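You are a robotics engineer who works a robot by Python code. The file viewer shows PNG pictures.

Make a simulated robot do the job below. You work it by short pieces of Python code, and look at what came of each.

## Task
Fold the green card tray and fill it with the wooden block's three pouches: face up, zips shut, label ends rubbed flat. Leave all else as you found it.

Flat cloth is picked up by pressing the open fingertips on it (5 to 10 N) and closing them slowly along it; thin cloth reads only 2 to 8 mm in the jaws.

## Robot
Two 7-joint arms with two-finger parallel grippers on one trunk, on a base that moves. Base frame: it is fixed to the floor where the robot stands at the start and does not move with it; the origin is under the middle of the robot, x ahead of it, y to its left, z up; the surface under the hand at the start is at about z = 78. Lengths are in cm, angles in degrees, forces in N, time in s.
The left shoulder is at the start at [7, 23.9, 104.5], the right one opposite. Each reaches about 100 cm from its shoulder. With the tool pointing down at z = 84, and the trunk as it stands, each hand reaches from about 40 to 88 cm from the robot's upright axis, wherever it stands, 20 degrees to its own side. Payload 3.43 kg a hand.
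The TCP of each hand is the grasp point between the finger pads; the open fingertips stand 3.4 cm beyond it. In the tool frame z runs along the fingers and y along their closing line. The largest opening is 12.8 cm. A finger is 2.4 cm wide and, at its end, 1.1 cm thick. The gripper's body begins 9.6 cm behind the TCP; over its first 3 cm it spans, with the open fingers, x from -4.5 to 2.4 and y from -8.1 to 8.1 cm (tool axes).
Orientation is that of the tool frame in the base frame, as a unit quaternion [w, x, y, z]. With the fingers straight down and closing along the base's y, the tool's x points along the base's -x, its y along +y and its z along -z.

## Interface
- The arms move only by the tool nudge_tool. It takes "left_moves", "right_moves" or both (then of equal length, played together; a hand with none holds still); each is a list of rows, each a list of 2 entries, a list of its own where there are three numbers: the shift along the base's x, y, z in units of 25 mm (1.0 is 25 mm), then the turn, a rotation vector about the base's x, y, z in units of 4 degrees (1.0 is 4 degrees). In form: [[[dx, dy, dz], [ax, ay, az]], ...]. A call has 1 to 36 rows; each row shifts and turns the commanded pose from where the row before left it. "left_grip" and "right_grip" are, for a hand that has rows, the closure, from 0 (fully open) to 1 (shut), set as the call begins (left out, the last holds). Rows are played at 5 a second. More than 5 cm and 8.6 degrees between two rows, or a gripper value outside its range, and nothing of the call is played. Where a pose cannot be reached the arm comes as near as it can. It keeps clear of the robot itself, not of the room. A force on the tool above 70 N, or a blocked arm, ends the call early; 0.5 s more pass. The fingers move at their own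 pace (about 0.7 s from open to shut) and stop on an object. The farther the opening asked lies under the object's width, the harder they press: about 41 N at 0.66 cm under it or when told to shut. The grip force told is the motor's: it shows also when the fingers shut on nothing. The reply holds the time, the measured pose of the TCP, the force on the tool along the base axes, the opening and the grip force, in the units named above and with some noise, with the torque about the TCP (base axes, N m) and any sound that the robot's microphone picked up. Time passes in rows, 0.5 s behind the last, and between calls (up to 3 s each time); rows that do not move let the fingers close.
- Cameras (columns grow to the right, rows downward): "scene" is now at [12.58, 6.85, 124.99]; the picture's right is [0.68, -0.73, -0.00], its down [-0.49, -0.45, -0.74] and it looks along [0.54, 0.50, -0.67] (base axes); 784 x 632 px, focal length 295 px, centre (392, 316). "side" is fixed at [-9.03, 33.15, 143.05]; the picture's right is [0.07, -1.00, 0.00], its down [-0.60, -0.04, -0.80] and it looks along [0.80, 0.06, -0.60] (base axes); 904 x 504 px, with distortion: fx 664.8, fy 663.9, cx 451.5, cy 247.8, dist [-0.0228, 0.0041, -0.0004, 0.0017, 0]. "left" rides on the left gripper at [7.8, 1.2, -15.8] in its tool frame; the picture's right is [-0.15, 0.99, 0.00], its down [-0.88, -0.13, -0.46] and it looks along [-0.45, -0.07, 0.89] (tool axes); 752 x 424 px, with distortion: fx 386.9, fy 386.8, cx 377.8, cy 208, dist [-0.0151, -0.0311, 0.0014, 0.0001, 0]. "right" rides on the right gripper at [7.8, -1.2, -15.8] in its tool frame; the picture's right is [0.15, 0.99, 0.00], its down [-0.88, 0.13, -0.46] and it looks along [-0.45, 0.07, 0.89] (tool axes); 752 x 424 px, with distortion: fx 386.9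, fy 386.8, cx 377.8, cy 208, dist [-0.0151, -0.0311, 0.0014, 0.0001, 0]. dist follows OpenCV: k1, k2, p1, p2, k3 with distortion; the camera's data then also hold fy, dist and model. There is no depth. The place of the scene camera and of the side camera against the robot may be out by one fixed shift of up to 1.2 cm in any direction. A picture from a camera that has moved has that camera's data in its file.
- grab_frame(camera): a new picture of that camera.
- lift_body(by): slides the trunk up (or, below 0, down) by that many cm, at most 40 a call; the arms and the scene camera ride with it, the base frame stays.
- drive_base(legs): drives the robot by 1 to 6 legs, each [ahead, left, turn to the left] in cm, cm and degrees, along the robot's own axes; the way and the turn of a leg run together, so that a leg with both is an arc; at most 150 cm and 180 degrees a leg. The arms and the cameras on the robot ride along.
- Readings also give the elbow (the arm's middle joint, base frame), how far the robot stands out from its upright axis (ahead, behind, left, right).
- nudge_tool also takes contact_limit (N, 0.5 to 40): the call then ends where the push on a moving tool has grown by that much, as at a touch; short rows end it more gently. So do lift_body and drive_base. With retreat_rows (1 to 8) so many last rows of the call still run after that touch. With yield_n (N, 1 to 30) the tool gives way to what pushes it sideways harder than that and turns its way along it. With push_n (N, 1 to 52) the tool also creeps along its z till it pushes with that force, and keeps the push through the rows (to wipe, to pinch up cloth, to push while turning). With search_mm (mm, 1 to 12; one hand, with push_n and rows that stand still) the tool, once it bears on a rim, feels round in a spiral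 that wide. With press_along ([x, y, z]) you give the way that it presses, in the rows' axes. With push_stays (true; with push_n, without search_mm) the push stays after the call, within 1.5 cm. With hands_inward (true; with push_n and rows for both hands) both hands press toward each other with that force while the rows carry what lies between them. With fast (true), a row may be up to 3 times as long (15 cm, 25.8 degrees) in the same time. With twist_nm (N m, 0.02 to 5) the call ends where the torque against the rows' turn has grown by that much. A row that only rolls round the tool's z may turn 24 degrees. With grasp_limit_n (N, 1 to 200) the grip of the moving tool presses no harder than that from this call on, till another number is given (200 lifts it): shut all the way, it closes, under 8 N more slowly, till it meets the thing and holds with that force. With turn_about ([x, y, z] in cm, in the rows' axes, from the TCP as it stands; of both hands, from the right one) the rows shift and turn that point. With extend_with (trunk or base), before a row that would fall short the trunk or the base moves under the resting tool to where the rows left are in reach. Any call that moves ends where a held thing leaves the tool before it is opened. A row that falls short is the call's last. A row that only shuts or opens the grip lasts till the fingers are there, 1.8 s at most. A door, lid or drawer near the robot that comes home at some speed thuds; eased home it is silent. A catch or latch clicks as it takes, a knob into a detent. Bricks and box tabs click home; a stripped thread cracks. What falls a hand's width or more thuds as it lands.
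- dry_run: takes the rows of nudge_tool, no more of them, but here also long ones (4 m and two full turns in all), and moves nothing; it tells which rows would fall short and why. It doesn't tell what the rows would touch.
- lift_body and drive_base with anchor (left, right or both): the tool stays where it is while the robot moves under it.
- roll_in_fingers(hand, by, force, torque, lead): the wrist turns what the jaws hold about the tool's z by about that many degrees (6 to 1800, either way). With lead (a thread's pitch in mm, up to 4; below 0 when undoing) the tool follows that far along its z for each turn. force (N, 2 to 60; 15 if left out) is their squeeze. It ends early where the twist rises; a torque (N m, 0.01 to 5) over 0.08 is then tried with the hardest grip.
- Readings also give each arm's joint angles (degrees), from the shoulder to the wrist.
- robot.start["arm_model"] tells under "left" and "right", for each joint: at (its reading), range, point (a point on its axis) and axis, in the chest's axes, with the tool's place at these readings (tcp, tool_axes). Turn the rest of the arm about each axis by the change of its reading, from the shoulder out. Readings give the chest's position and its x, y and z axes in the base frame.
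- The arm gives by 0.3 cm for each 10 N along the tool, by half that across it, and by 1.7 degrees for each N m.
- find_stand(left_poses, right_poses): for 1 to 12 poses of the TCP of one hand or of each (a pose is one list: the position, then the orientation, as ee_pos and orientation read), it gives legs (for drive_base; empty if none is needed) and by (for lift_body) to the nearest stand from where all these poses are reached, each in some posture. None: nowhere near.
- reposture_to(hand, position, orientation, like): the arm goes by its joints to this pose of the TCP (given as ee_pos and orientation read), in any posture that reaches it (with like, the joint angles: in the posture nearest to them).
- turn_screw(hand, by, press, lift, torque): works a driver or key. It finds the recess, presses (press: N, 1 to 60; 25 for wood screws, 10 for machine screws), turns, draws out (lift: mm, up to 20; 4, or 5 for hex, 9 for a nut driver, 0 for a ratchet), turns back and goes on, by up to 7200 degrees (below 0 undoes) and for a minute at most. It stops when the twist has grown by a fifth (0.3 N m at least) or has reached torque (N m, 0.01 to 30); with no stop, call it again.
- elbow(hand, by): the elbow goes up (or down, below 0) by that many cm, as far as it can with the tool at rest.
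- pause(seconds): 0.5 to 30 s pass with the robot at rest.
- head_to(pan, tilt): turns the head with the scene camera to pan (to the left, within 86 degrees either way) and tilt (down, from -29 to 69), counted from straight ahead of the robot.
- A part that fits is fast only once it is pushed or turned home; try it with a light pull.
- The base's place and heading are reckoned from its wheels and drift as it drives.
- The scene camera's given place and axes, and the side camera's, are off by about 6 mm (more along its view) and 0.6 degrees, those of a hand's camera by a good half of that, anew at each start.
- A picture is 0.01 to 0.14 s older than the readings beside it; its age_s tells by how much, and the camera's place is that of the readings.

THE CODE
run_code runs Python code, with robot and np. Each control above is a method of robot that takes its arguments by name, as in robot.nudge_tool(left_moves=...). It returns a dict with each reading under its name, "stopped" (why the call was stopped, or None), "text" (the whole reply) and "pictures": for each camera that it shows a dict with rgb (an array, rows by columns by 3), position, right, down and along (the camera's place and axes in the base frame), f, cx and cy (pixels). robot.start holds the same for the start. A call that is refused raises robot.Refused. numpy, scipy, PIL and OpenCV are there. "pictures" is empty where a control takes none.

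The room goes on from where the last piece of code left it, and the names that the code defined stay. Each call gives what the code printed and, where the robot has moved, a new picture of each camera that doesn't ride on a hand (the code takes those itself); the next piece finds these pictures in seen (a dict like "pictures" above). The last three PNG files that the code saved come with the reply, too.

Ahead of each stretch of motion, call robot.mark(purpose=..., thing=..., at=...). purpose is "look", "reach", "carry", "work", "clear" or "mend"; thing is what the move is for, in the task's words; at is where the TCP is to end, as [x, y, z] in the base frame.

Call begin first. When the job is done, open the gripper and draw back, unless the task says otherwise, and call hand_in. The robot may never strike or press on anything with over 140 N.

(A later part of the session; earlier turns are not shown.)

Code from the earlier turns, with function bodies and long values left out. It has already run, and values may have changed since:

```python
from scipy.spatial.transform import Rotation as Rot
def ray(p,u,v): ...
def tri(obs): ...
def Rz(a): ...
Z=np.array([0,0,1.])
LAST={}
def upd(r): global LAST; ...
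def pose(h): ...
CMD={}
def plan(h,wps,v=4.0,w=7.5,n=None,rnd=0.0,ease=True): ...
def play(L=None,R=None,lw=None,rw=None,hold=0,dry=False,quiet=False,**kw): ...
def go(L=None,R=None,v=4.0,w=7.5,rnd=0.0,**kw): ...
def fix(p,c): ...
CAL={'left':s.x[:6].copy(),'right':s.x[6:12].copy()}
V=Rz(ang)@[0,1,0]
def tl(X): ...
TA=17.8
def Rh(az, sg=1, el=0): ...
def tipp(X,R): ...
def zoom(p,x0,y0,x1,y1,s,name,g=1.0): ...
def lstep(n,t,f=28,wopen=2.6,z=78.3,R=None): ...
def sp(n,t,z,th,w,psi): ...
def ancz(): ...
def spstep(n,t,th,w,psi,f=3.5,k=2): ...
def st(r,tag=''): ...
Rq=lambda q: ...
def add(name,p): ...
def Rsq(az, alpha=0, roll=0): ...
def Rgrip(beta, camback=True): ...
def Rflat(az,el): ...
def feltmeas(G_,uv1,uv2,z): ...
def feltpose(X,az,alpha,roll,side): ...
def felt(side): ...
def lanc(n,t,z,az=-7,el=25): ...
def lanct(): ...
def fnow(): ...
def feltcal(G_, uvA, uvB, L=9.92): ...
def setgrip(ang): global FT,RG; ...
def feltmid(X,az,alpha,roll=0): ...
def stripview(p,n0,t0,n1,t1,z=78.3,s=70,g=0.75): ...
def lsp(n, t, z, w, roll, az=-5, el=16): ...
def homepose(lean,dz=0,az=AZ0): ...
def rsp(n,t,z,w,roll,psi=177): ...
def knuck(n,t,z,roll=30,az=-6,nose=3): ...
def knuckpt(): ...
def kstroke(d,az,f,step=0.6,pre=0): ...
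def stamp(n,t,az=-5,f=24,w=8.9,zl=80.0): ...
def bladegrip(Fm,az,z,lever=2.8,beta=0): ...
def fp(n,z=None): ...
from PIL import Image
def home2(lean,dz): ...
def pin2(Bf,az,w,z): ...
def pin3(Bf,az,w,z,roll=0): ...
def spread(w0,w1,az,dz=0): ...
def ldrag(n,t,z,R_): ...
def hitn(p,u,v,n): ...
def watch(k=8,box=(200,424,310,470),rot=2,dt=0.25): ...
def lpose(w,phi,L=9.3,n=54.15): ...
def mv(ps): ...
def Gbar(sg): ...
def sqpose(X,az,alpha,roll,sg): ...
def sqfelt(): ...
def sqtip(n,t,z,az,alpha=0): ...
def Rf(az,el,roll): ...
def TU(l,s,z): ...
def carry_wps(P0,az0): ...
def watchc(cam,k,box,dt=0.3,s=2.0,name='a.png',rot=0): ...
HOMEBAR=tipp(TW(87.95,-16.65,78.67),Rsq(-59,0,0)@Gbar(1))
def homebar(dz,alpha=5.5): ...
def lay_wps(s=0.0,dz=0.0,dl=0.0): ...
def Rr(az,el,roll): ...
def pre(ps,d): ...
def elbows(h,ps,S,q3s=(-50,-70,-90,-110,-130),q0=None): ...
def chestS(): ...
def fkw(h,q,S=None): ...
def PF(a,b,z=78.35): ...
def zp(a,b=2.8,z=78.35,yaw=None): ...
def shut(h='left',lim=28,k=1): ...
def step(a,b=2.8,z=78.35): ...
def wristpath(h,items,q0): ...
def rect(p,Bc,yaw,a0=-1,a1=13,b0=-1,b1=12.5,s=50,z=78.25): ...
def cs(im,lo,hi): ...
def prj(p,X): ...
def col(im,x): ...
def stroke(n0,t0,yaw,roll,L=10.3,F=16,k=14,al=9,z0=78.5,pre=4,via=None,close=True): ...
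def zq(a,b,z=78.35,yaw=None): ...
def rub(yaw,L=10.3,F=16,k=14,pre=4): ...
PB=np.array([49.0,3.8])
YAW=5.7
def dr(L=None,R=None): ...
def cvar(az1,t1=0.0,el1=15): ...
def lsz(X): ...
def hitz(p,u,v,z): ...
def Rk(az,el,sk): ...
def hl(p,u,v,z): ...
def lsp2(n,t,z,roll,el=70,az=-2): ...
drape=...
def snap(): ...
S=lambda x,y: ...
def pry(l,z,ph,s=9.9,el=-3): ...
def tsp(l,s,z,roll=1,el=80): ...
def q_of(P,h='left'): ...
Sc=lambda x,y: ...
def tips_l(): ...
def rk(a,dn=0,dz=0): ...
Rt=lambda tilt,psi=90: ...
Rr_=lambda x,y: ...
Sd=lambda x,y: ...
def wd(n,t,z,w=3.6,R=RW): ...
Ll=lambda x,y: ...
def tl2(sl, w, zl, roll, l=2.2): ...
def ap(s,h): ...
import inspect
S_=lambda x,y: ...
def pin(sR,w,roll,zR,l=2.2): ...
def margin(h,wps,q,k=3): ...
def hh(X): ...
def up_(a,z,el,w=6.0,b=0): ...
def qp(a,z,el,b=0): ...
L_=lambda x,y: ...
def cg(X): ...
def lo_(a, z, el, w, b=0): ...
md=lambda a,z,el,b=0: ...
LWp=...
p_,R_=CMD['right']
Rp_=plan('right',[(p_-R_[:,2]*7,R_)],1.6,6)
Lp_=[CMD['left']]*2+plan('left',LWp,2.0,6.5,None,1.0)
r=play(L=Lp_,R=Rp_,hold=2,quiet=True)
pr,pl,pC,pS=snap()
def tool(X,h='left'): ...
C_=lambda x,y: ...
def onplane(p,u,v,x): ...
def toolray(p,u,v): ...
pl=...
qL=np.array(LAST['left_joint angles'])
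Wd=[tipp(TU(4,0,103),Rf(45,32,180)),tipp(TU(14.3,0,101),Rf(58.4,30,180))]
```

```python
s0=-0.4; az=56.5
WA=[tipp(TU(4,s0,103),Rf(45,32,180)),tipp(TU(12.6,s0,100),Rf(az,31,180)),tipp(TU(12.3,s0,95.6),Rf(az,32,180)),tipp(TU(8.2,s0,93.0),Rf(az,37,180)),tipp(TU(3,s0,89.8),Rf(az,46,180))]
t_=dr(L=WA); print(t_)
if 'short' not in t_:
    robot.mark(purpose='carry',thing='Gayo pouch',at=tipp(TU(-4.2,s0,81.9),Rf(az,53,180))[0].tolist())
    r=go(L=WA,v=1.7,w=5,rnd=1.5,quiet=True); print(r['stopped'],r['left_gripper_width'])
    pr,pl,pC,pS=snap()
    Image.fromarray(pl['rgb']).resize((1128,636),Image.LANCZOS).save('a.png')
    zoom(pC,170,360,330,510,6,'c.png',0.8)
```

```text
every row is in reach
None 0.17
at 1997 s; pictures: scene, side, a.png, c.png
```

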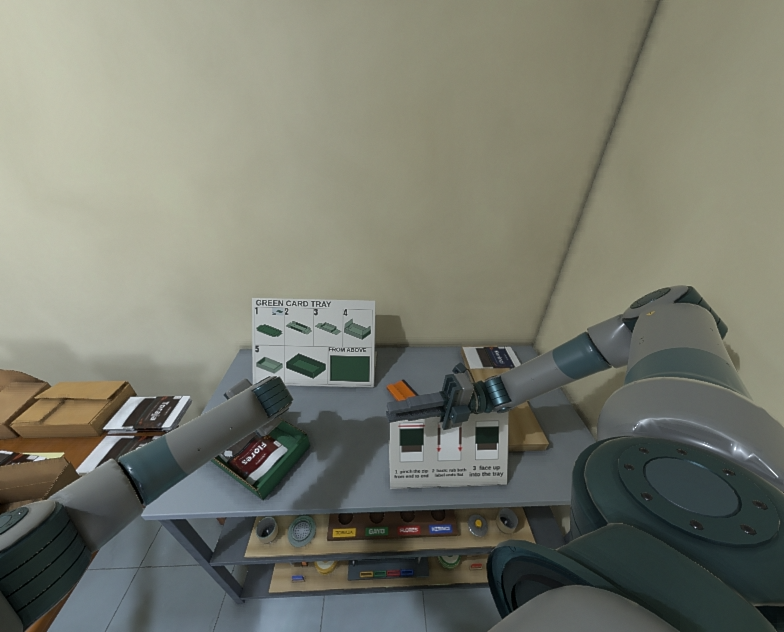

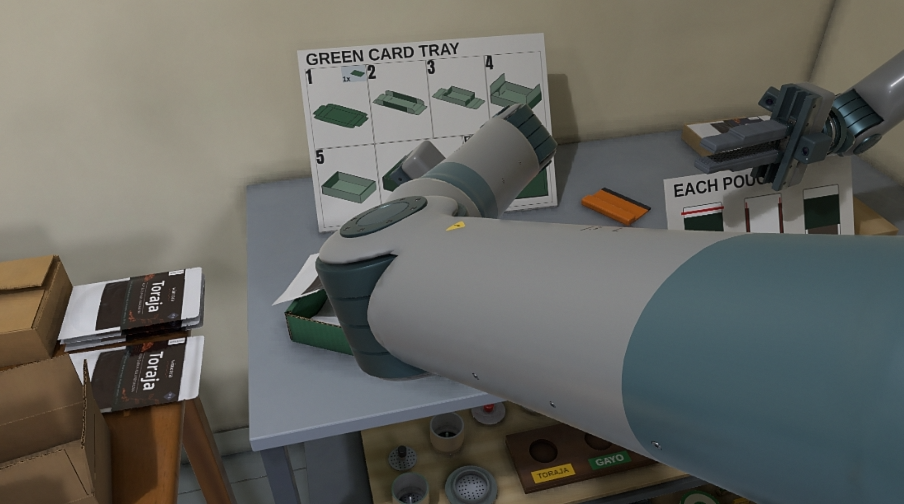

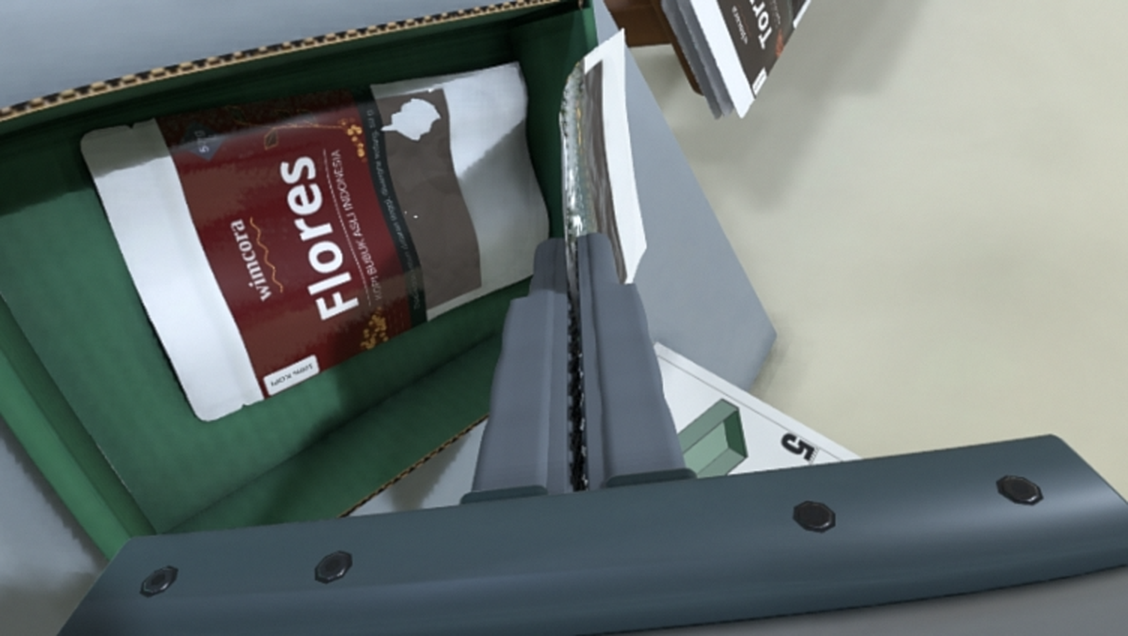

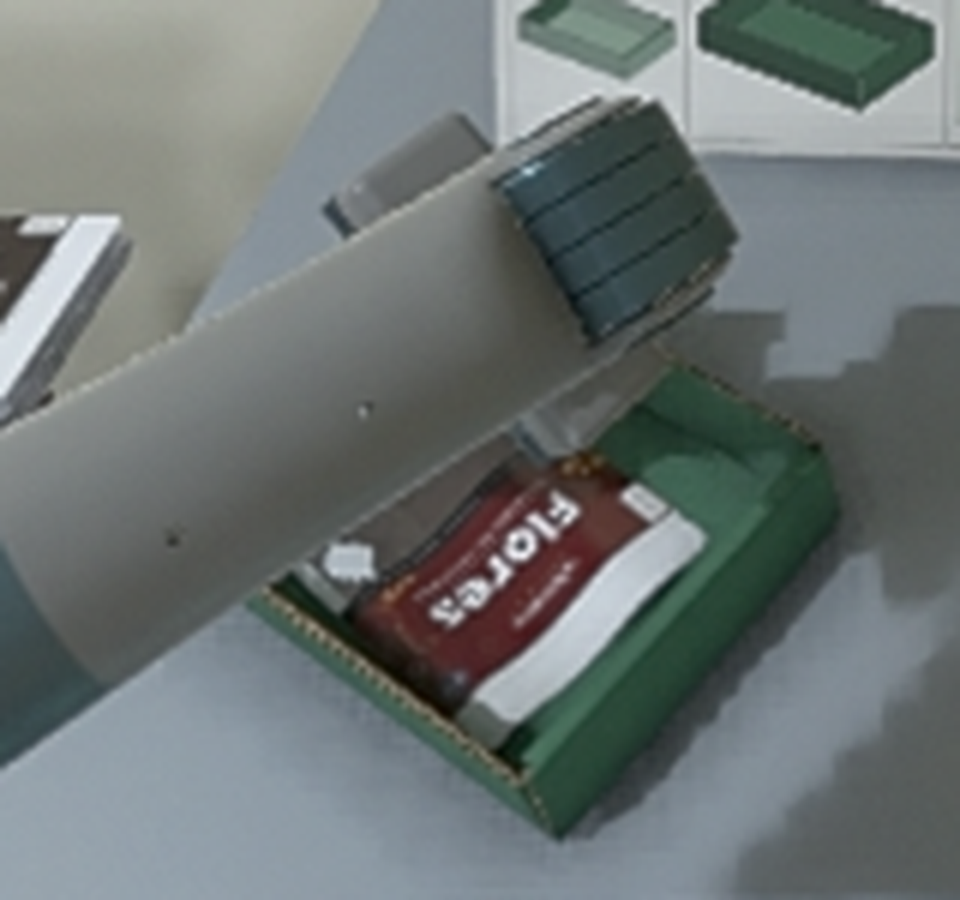

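```python
X_,e=tri([(pl,624/1.5,30/1.5),(pS,273,304)]); print('foot L',lsz(X_).round(1),e)
sL=lsz(X_)[1]
WB=[tipp(TU(-1.3,s0,86),Rf(az,52,180)),tipp(TU(-4.2,s0,82.0),Rf(az,53,180))]
if 4.5<sL<7.2:
    r=go(L=WB,v=1.3,w=5,rnd=1.0,hold=2,quiet=True); print(r['stopped'],r['left_gripper_width'],r['left_contact_force'])
    pr,pl,pC,pS=snap()
    Image.fromarray(pl['rgb']).resize((1128,636),Image.LANCZOS).save('a.png')
    zoom(pC,170,360,330,510,6,'c.png',0.8)
```

```text
foot L [16.3  6.1 81.8] [0.36, 0.36]
None 0.17 [0.7, 0.2, 0.3]
at 2001 s; pictures: scene, side, a.png, c.png
```

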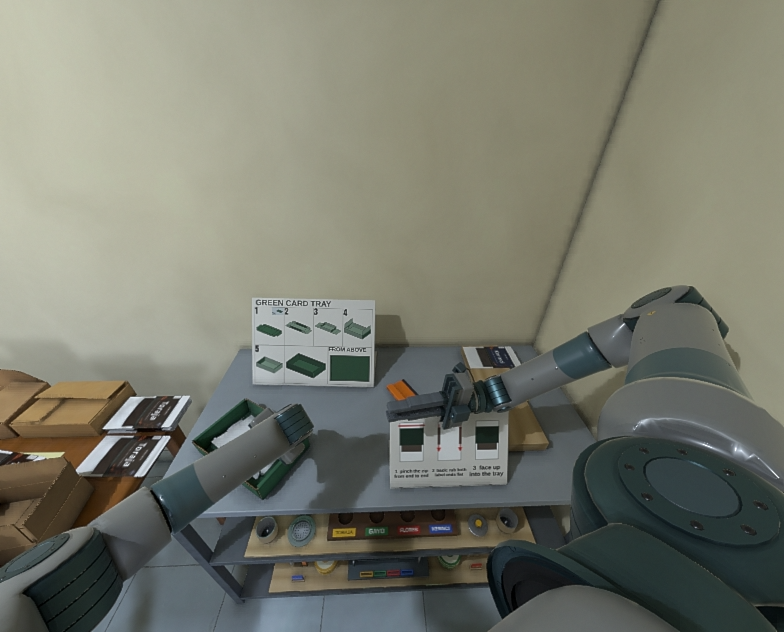

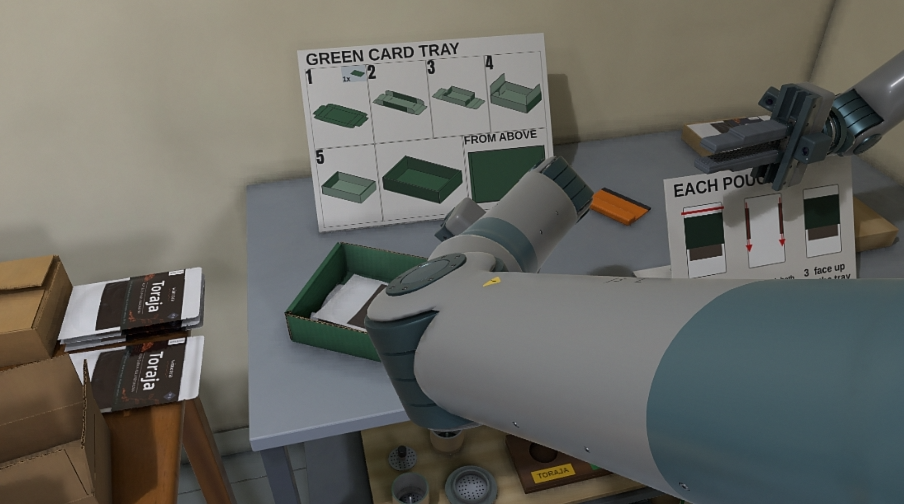

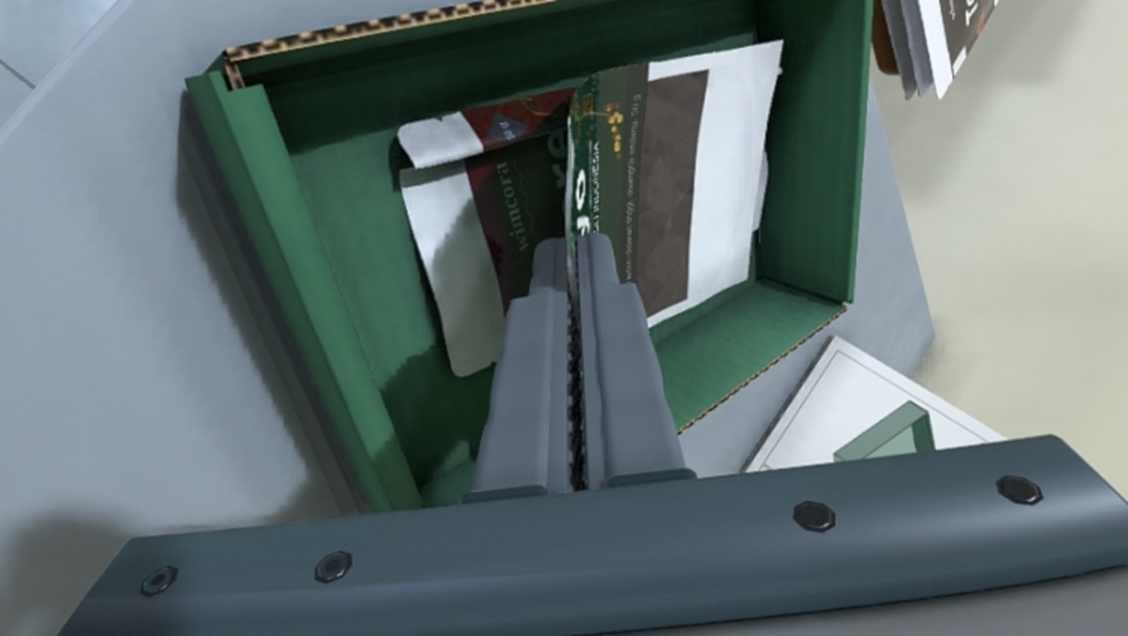

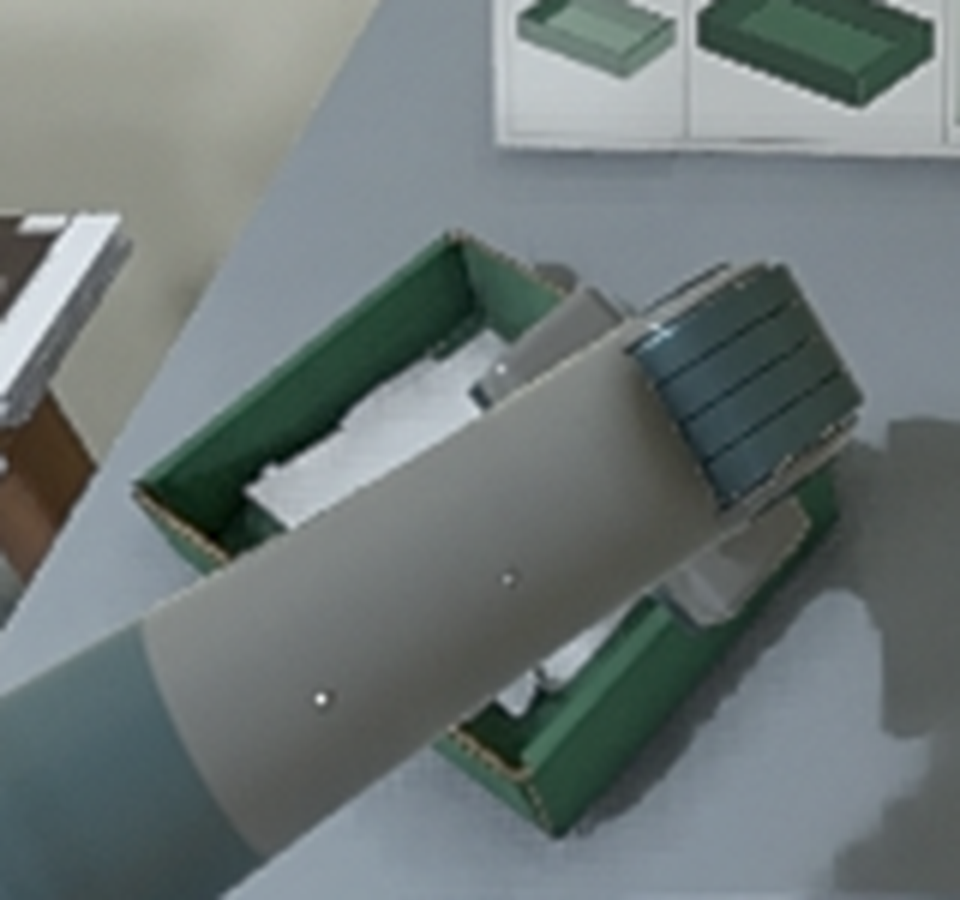

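```python
for k in range(2):
    pl=fix(robot.grab_frame(camera='left')['pictures']['left'],CAL['left'])
    zoom(pl,240,10,540,270,4,'ab'[k]+'.png',0.65)
pS=robot.grab_frame(camera='side')['pictures']['side']
zoom(pS,280,240,400,350,8,'c.png',0.8)
```

```text
at 2005 s; pictures: a.png, b.png, c.png
```

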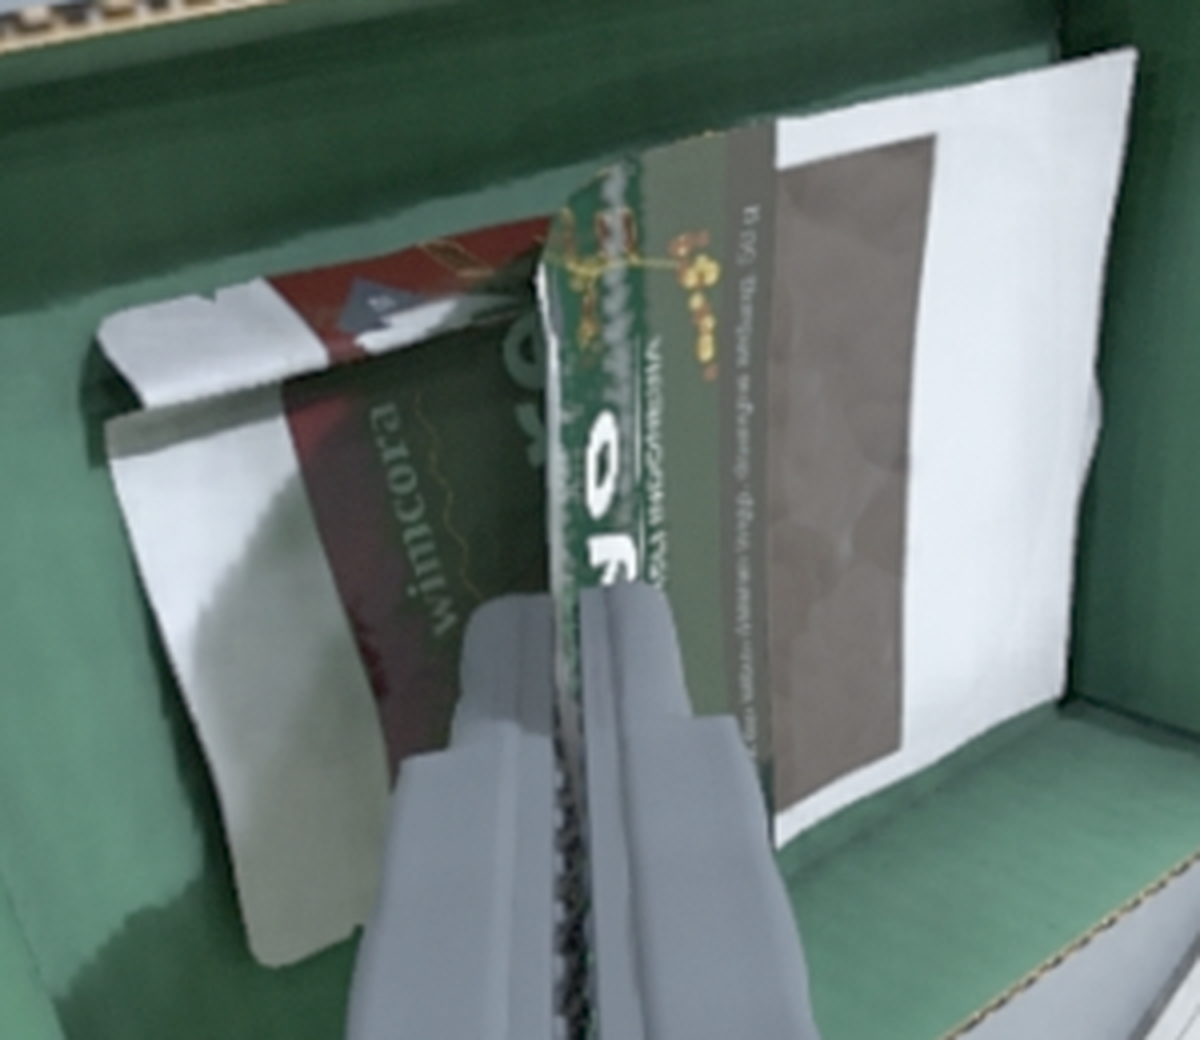

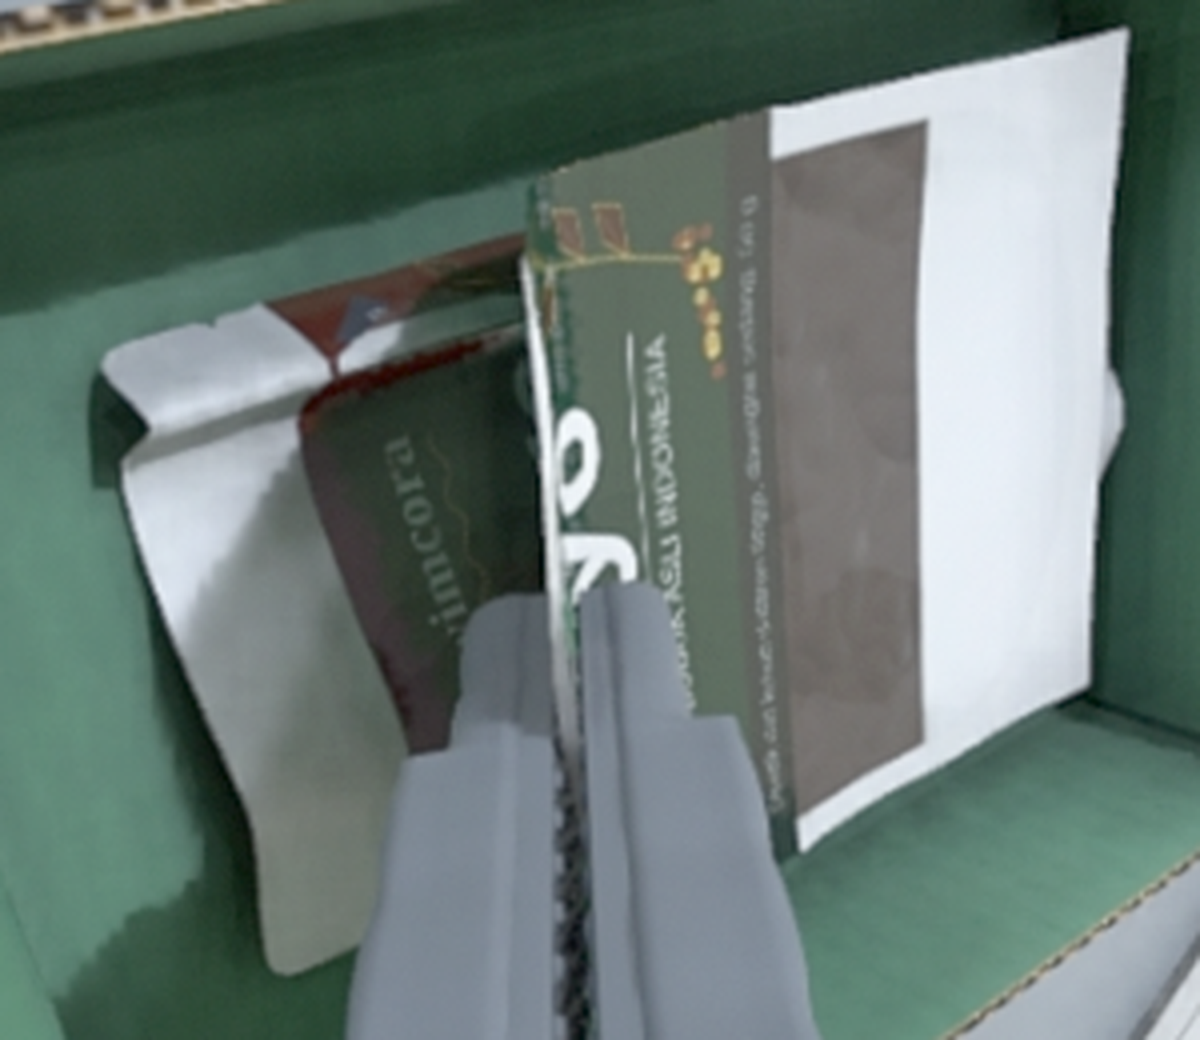

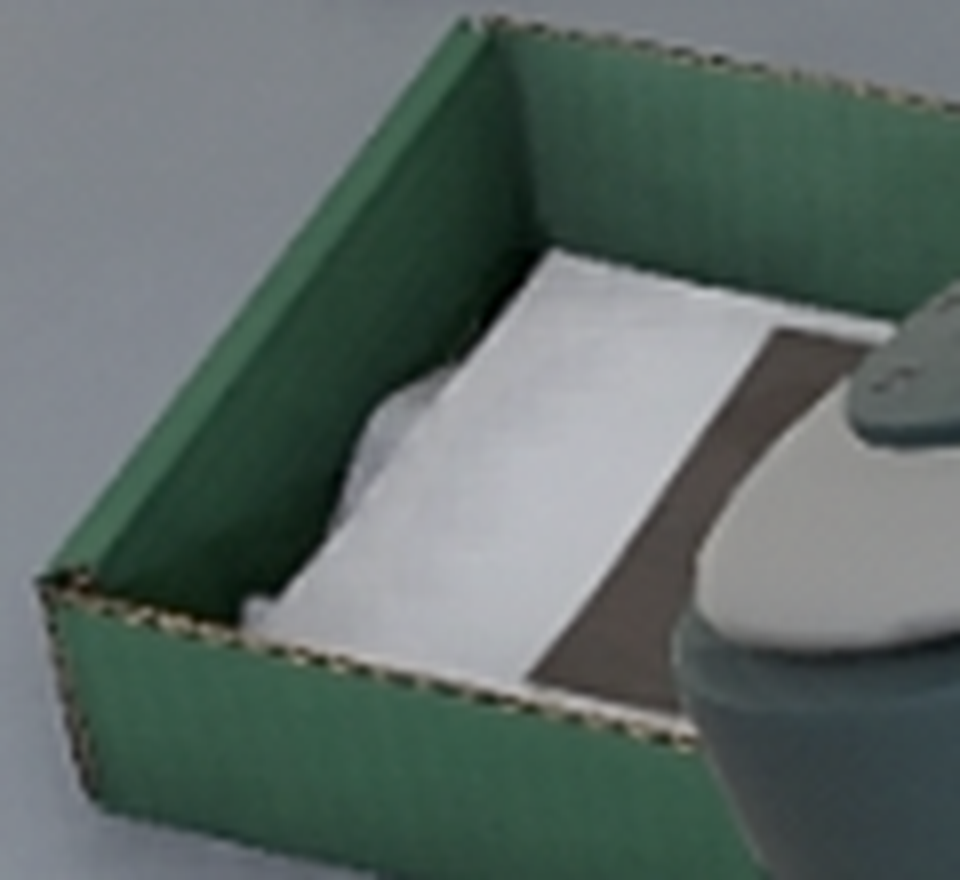

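```python
ims=[]
for k in range(6):
    upd(robot.pause(seconds=1.0))
    p_=robot.grab_frame(camera='left')['pictures']['left']
    ims.append((255*(p_['rgb'][10:270,240:540]/255.)**0.7).astype(np.uint8))
Image.fromarray(np.vstack([np.hstack(ims[:3]),np.hstack(ims[3:])])).resize((1530,884),Image.LANCZOS).save('a.png')
```

```text
at 2018 s; pictures: scene, side, a.png
```

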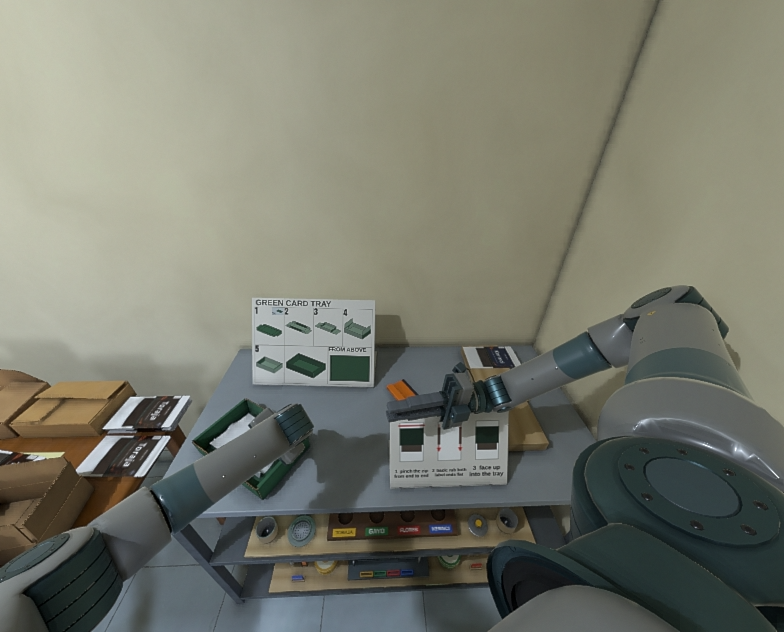

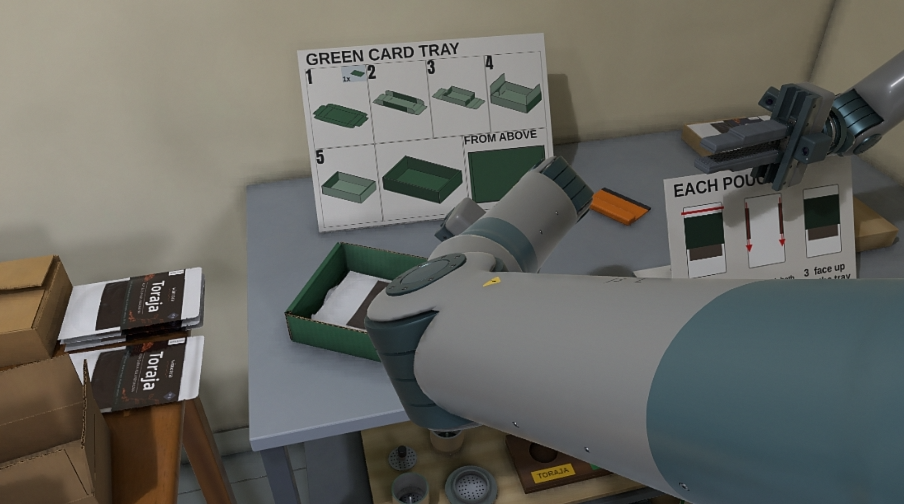

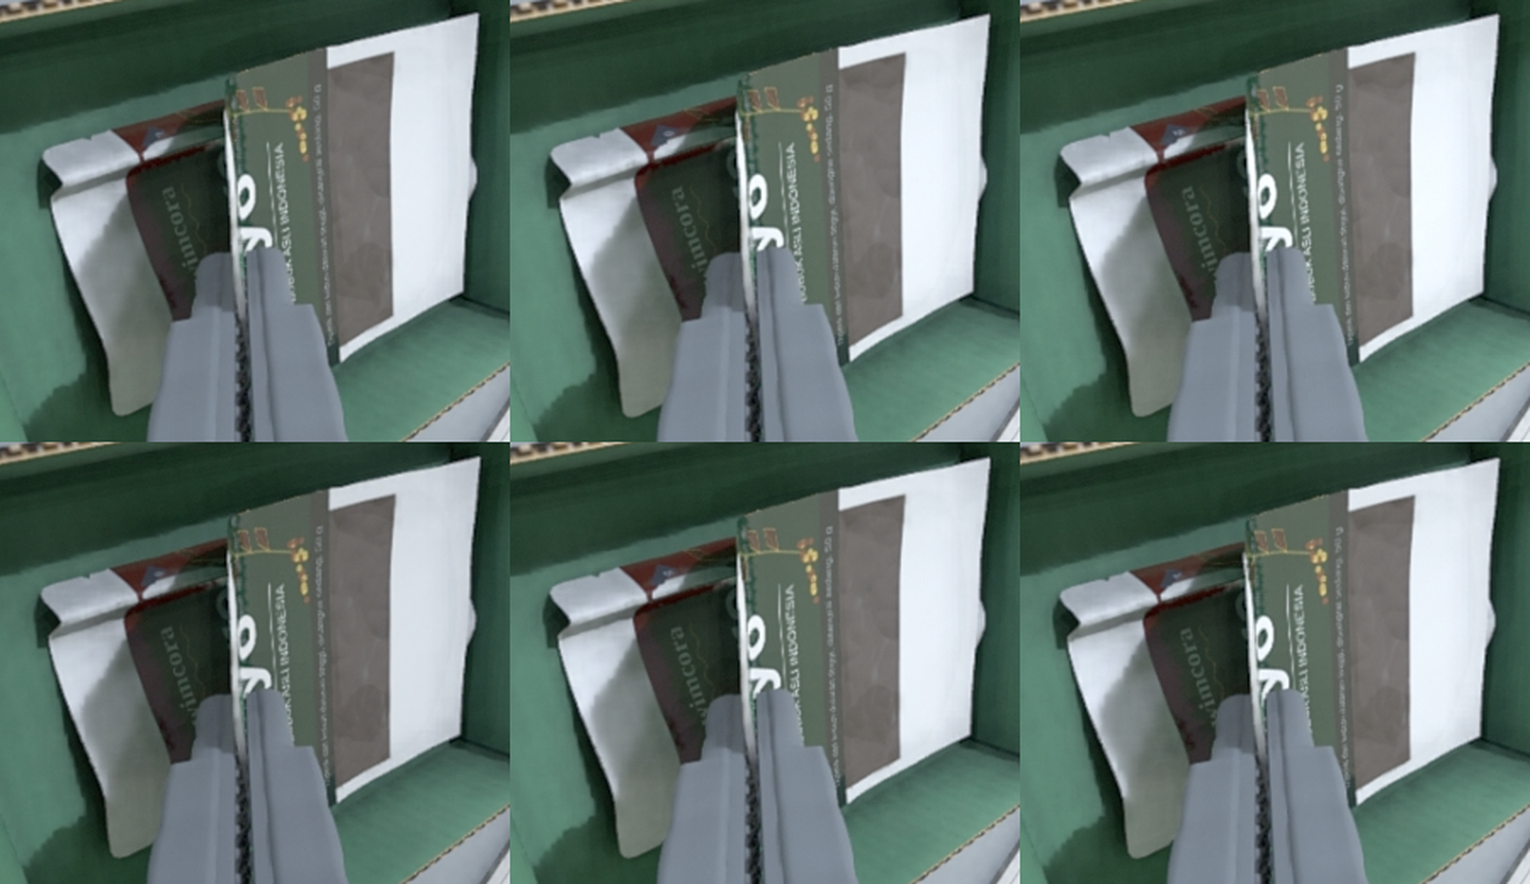

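```python
pl=fix(robot.grab_frame(camera='left')['pictures']['left'],CAL['left'])
zoom(pl,250,70,390,160,10,'a.png',0.6)
print(lsz(np.array(pl['position'])))
def onl(p,u,v,l):
    o,d=ray(p,u,v); k=(l-lsz(o)[0])/(d@V); return lsz(o+d*k)
for nm,uv in [('valley',(270.5,127)),('mount',(277.5,118)),('outer',(264.5,101)),('right',(309,255))]:
    print(nm,[hl(pl,*uv,z).round(1) for z in (78.5,79.2,80,80.5)])
```

```text
[-14.71   7.96  97.23]
valley [array([-7.9,  3.4, 78.5]), array([-8.2,  3.6, 79.2]), array([-8.5,  3.8, 80. ]), array([-8.7,  3.9, 80.5])]
mount [array([-7.4,  3.7, 78.5]), array([-7.7,  3.9, 79.2]), array([-8. ,  4.1, 80. ]), array([-8.2,  4.2, 80.5])]
outer [array([-7.8,  4.7, 78.5]), array([-8.1,  4.8, 79.2]), array([-8.4,  5. , 80. ]), array([-8.6,  5. , 80.5])]
right [array([-8. , -4.4, 78.5]), array([-8.3, -4. , 79.2]), array([-8.6, -3.4, 80. ]), array([-8.7, -3.1, 80.5])]
at 2021 s; pictures: a.png
```

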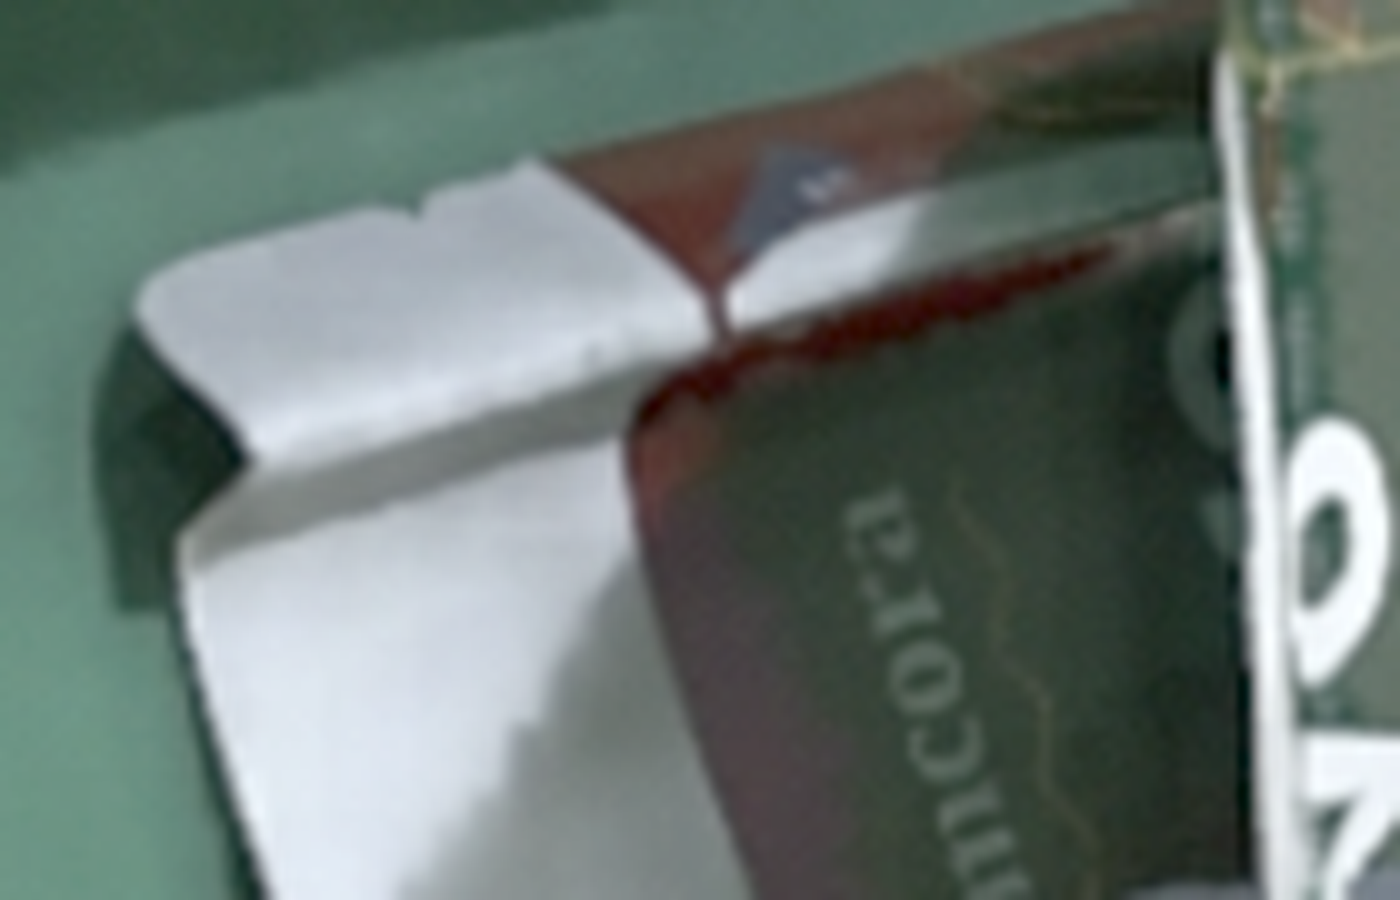

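```python
p_,R_=CMD['left']
robot.mark(purpose='clear',thing='Gayo pouch',at=(p_-R_[:,2]*8).tolist())
p1=p_-Z*0.4
r=play(L=[(p1,R_)],lw=2.2,hold=2,quiet=True)
r=go(L=[(p1-R_[:,2]*2.5-V*0.6,R_),(p1-R_[:,2]*6.5-V*0.8,R_),(p1-R_[:,2]*9-V*0.8,R_)],v=0.9,rnd=1.0,hold=2,quiet=True); print(r['stopped'],r['left_gripper_width'],r['left_contact_force'])
pr,pl,pC,pS=snap()
Image.fromarray((255*(pl['rgb']/255.)**0.75).astype(np.uint8)).resize((1504,848),Image.LANCZOS).save('a.png')
```

```text
None 2.19 [0.7, 0.0, 0.2]
at 2025 s; pictures: scene, side, a.png
```

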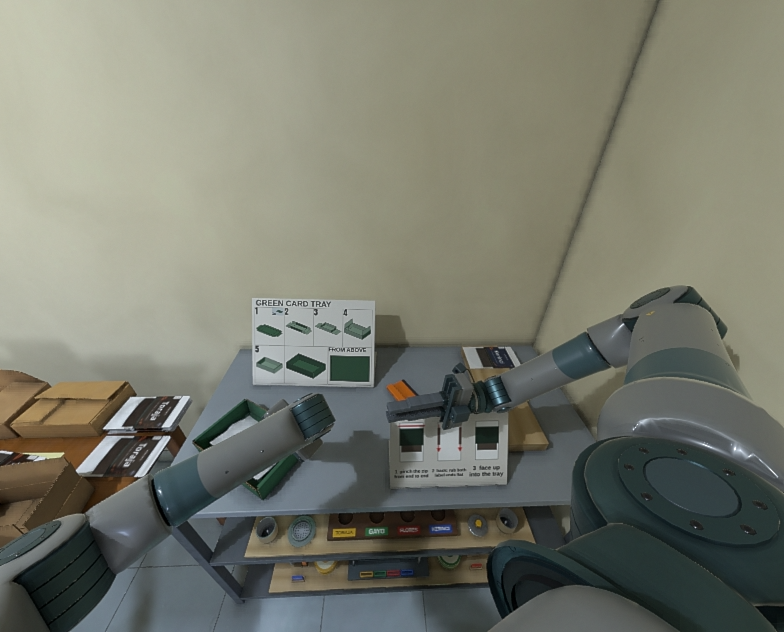

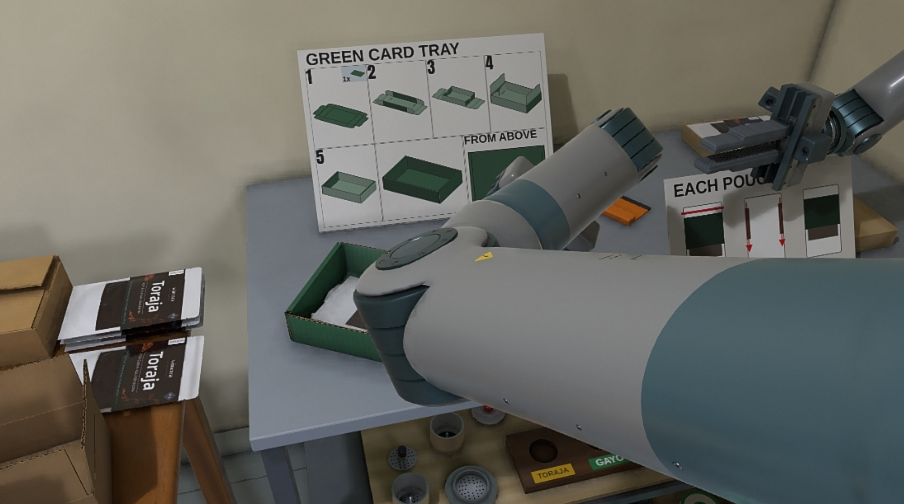

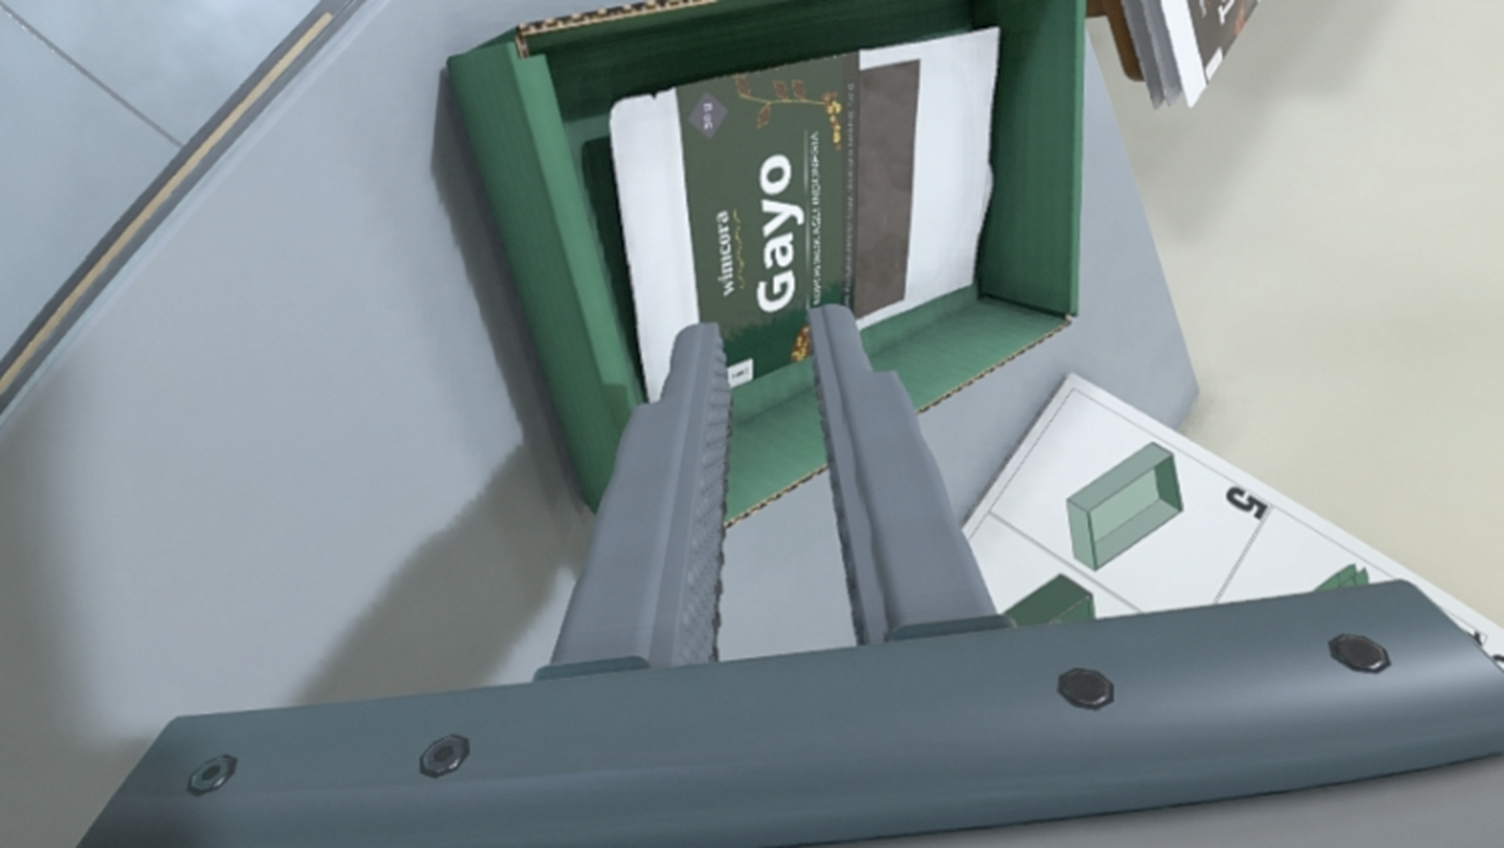

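```python
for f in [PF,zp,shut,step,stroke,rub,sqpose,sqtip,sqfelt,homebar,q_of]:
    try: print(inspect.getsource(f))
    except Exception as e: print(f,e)
def desc(P):
    p_,R_=P; zt=Rz(TA).T@R_[:,2]; az_=np.degrees(np.arctan2(zt[1],zt[0])); el_=-np.degrees(np.arcsin(zt[2])); R0=Rh(az_,-1,el_)
    ro=np.degrees(Rot.from_matrix(R_@R0.T).as_rotvec()@R_[:,2])
    return '%s az %.0f el %.0f rollf %.0f'%(np.round(tl(p_+R_[:,2]*3.4),2),az_,el_,ro)
for nm in ['wk','cw','lw_']:
    print(nm); [print('  ',desc(P_)) for P_ in globals()[nm]]
for nm in ['LREADY','FETCH','hb']:
    try: print(nm,desc(globals()[nm]))
    except Exception as e: print(nm,globals().get(nm),e)
print(tl(HOMEBAR),tl(PB),YAW); print(desc(CMD['left']),desc(CMD['right']))
zoom(pC,440,335,560,465,8,'a.png',0.9)
```

```text
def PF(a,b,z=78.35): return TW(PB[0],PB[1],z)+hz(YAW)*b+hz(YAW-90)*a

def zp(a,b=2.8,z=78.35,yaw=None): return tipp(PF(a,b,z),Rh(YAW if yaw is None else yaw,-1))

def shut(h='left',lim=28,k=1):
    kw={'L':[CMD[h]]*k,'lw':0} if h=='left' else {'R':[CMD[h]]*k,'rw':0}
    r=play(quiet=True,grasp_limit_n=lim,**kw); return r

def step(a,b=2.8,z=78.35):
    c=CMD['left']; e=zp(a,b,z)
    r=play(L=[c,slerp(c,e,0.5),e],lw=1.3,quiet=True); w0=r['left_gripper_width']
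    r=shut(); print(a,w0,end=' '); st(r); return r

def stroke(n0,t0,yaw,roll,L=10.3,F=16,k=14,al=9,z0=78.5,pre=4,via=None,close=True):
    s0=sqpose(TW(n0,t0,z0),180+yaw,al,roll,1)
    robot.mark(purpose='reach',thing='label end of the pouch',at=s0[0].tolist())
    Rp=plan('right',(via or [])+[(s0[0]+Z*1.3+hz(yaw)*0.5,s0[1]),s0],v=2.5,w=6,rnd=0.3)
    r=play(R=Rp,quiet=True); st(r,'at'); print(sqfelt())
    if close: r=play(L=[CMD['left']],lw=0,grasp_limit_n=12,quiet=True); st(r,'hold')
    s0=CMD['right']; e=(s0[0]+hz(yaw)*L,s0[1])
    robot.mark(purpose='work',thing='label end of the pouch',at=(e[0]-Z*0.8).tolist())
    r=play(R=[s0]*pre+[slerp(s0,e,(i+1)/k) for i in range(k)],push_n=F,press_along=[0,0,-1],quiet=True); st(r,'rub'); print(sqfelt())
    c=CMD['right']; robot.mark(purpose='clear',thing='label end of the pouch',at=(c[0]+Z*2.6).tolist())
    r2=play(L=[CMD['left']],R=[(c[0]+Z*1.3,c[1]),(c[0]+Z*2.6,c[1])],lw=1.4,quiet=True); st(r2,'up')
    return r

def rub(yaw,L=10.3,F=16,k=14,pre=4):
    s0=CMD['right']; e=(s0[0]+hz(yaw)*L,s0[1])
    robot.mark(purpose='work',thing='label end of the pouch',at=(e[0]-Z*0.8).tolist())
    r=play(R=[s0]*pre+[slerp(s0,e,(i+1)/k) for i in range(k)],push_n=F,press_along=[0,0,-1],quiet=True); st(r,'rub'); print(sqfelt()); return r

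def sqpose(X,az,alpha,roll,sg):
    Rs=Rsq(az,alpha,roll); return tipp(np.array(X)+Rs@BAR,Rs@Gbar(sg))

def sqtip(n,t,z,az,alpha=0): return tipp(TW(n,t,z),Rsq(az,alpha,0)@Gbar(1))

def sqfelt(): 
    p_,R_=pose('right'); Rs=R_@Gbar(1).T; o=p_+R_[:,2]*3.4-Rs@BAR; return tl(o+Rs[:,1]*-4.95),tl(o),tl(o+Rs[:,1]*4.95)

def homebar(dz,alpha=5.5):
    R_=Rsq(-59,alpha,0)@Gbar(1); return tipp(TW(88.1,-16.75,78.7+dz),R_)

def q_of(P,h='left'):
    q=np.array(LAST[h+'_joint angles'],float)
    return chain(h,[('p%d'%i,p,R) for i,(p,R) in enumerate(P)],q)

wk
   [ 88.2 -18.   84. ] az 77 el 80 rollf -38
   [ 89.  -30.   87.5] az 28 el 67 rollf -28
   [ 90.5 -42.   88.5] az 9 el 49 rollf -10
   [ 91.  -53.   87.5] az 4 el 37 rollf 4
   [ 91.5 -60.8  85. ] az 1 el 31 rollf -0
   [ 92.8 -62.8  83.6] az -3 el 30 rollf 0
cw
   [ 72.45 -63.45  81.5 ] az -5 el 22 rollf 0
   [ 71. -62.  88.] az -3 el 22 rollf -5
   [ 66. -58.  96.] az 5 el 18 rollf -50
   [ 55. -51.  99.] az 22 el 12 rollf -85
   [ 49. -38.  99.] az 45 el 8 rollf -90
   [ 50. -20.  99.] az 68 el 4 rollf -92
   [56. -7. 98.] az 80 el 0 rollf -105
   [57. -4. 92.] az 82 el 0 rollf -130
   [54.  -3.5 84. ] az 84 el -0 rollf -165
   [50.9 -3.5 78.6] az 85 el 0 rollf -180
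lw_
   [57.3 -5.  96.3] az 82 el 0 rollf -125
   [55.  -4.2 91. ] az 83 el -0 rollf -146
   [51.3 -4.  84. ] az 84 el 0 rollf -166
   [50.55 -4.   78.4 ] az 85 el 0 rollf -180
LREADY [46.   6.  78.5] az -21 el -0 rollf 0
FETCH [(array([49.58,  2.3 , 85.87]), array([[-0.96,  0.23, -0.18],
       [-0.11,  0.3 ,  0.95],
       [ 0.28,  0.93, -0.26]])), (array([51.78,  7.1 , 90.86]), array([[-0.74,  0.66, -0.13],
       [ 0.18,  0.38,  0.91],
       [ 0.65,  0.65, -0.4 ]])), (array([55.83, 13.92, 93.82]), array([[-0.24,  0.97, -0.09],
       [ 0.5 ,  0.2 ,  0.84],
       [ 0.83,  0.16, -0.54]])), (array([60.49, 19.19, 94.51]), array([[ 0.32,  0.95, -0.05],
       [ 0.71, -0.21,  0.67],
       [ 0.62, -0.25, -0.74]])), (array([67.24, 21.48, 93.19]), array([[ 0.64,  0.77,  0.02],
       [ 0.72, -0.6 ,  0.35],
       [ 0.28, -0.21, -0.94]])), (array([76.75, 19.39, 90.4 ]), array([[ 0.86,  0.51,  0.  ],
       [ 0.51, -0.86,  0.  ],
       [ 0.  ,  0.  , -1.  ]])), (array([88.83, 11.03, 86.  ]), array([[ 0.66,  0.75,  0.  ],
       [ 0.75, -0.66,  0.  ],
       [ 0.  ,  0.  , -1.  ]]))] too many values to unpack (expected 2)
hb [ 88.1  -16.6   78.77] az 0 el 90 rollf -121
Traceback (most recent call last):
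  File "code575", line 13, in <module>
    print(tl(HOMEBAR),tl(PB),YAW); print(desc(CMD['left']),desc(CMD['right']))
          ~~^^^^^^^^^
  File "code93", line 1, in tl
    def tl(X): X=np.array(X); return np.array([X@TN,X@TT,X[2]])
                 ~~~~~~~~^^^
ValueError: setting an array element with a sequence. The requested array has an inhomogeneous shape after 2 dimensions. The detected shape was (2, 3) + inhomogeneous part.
at 2025 s; pictures: none, as the robot has not moved
```

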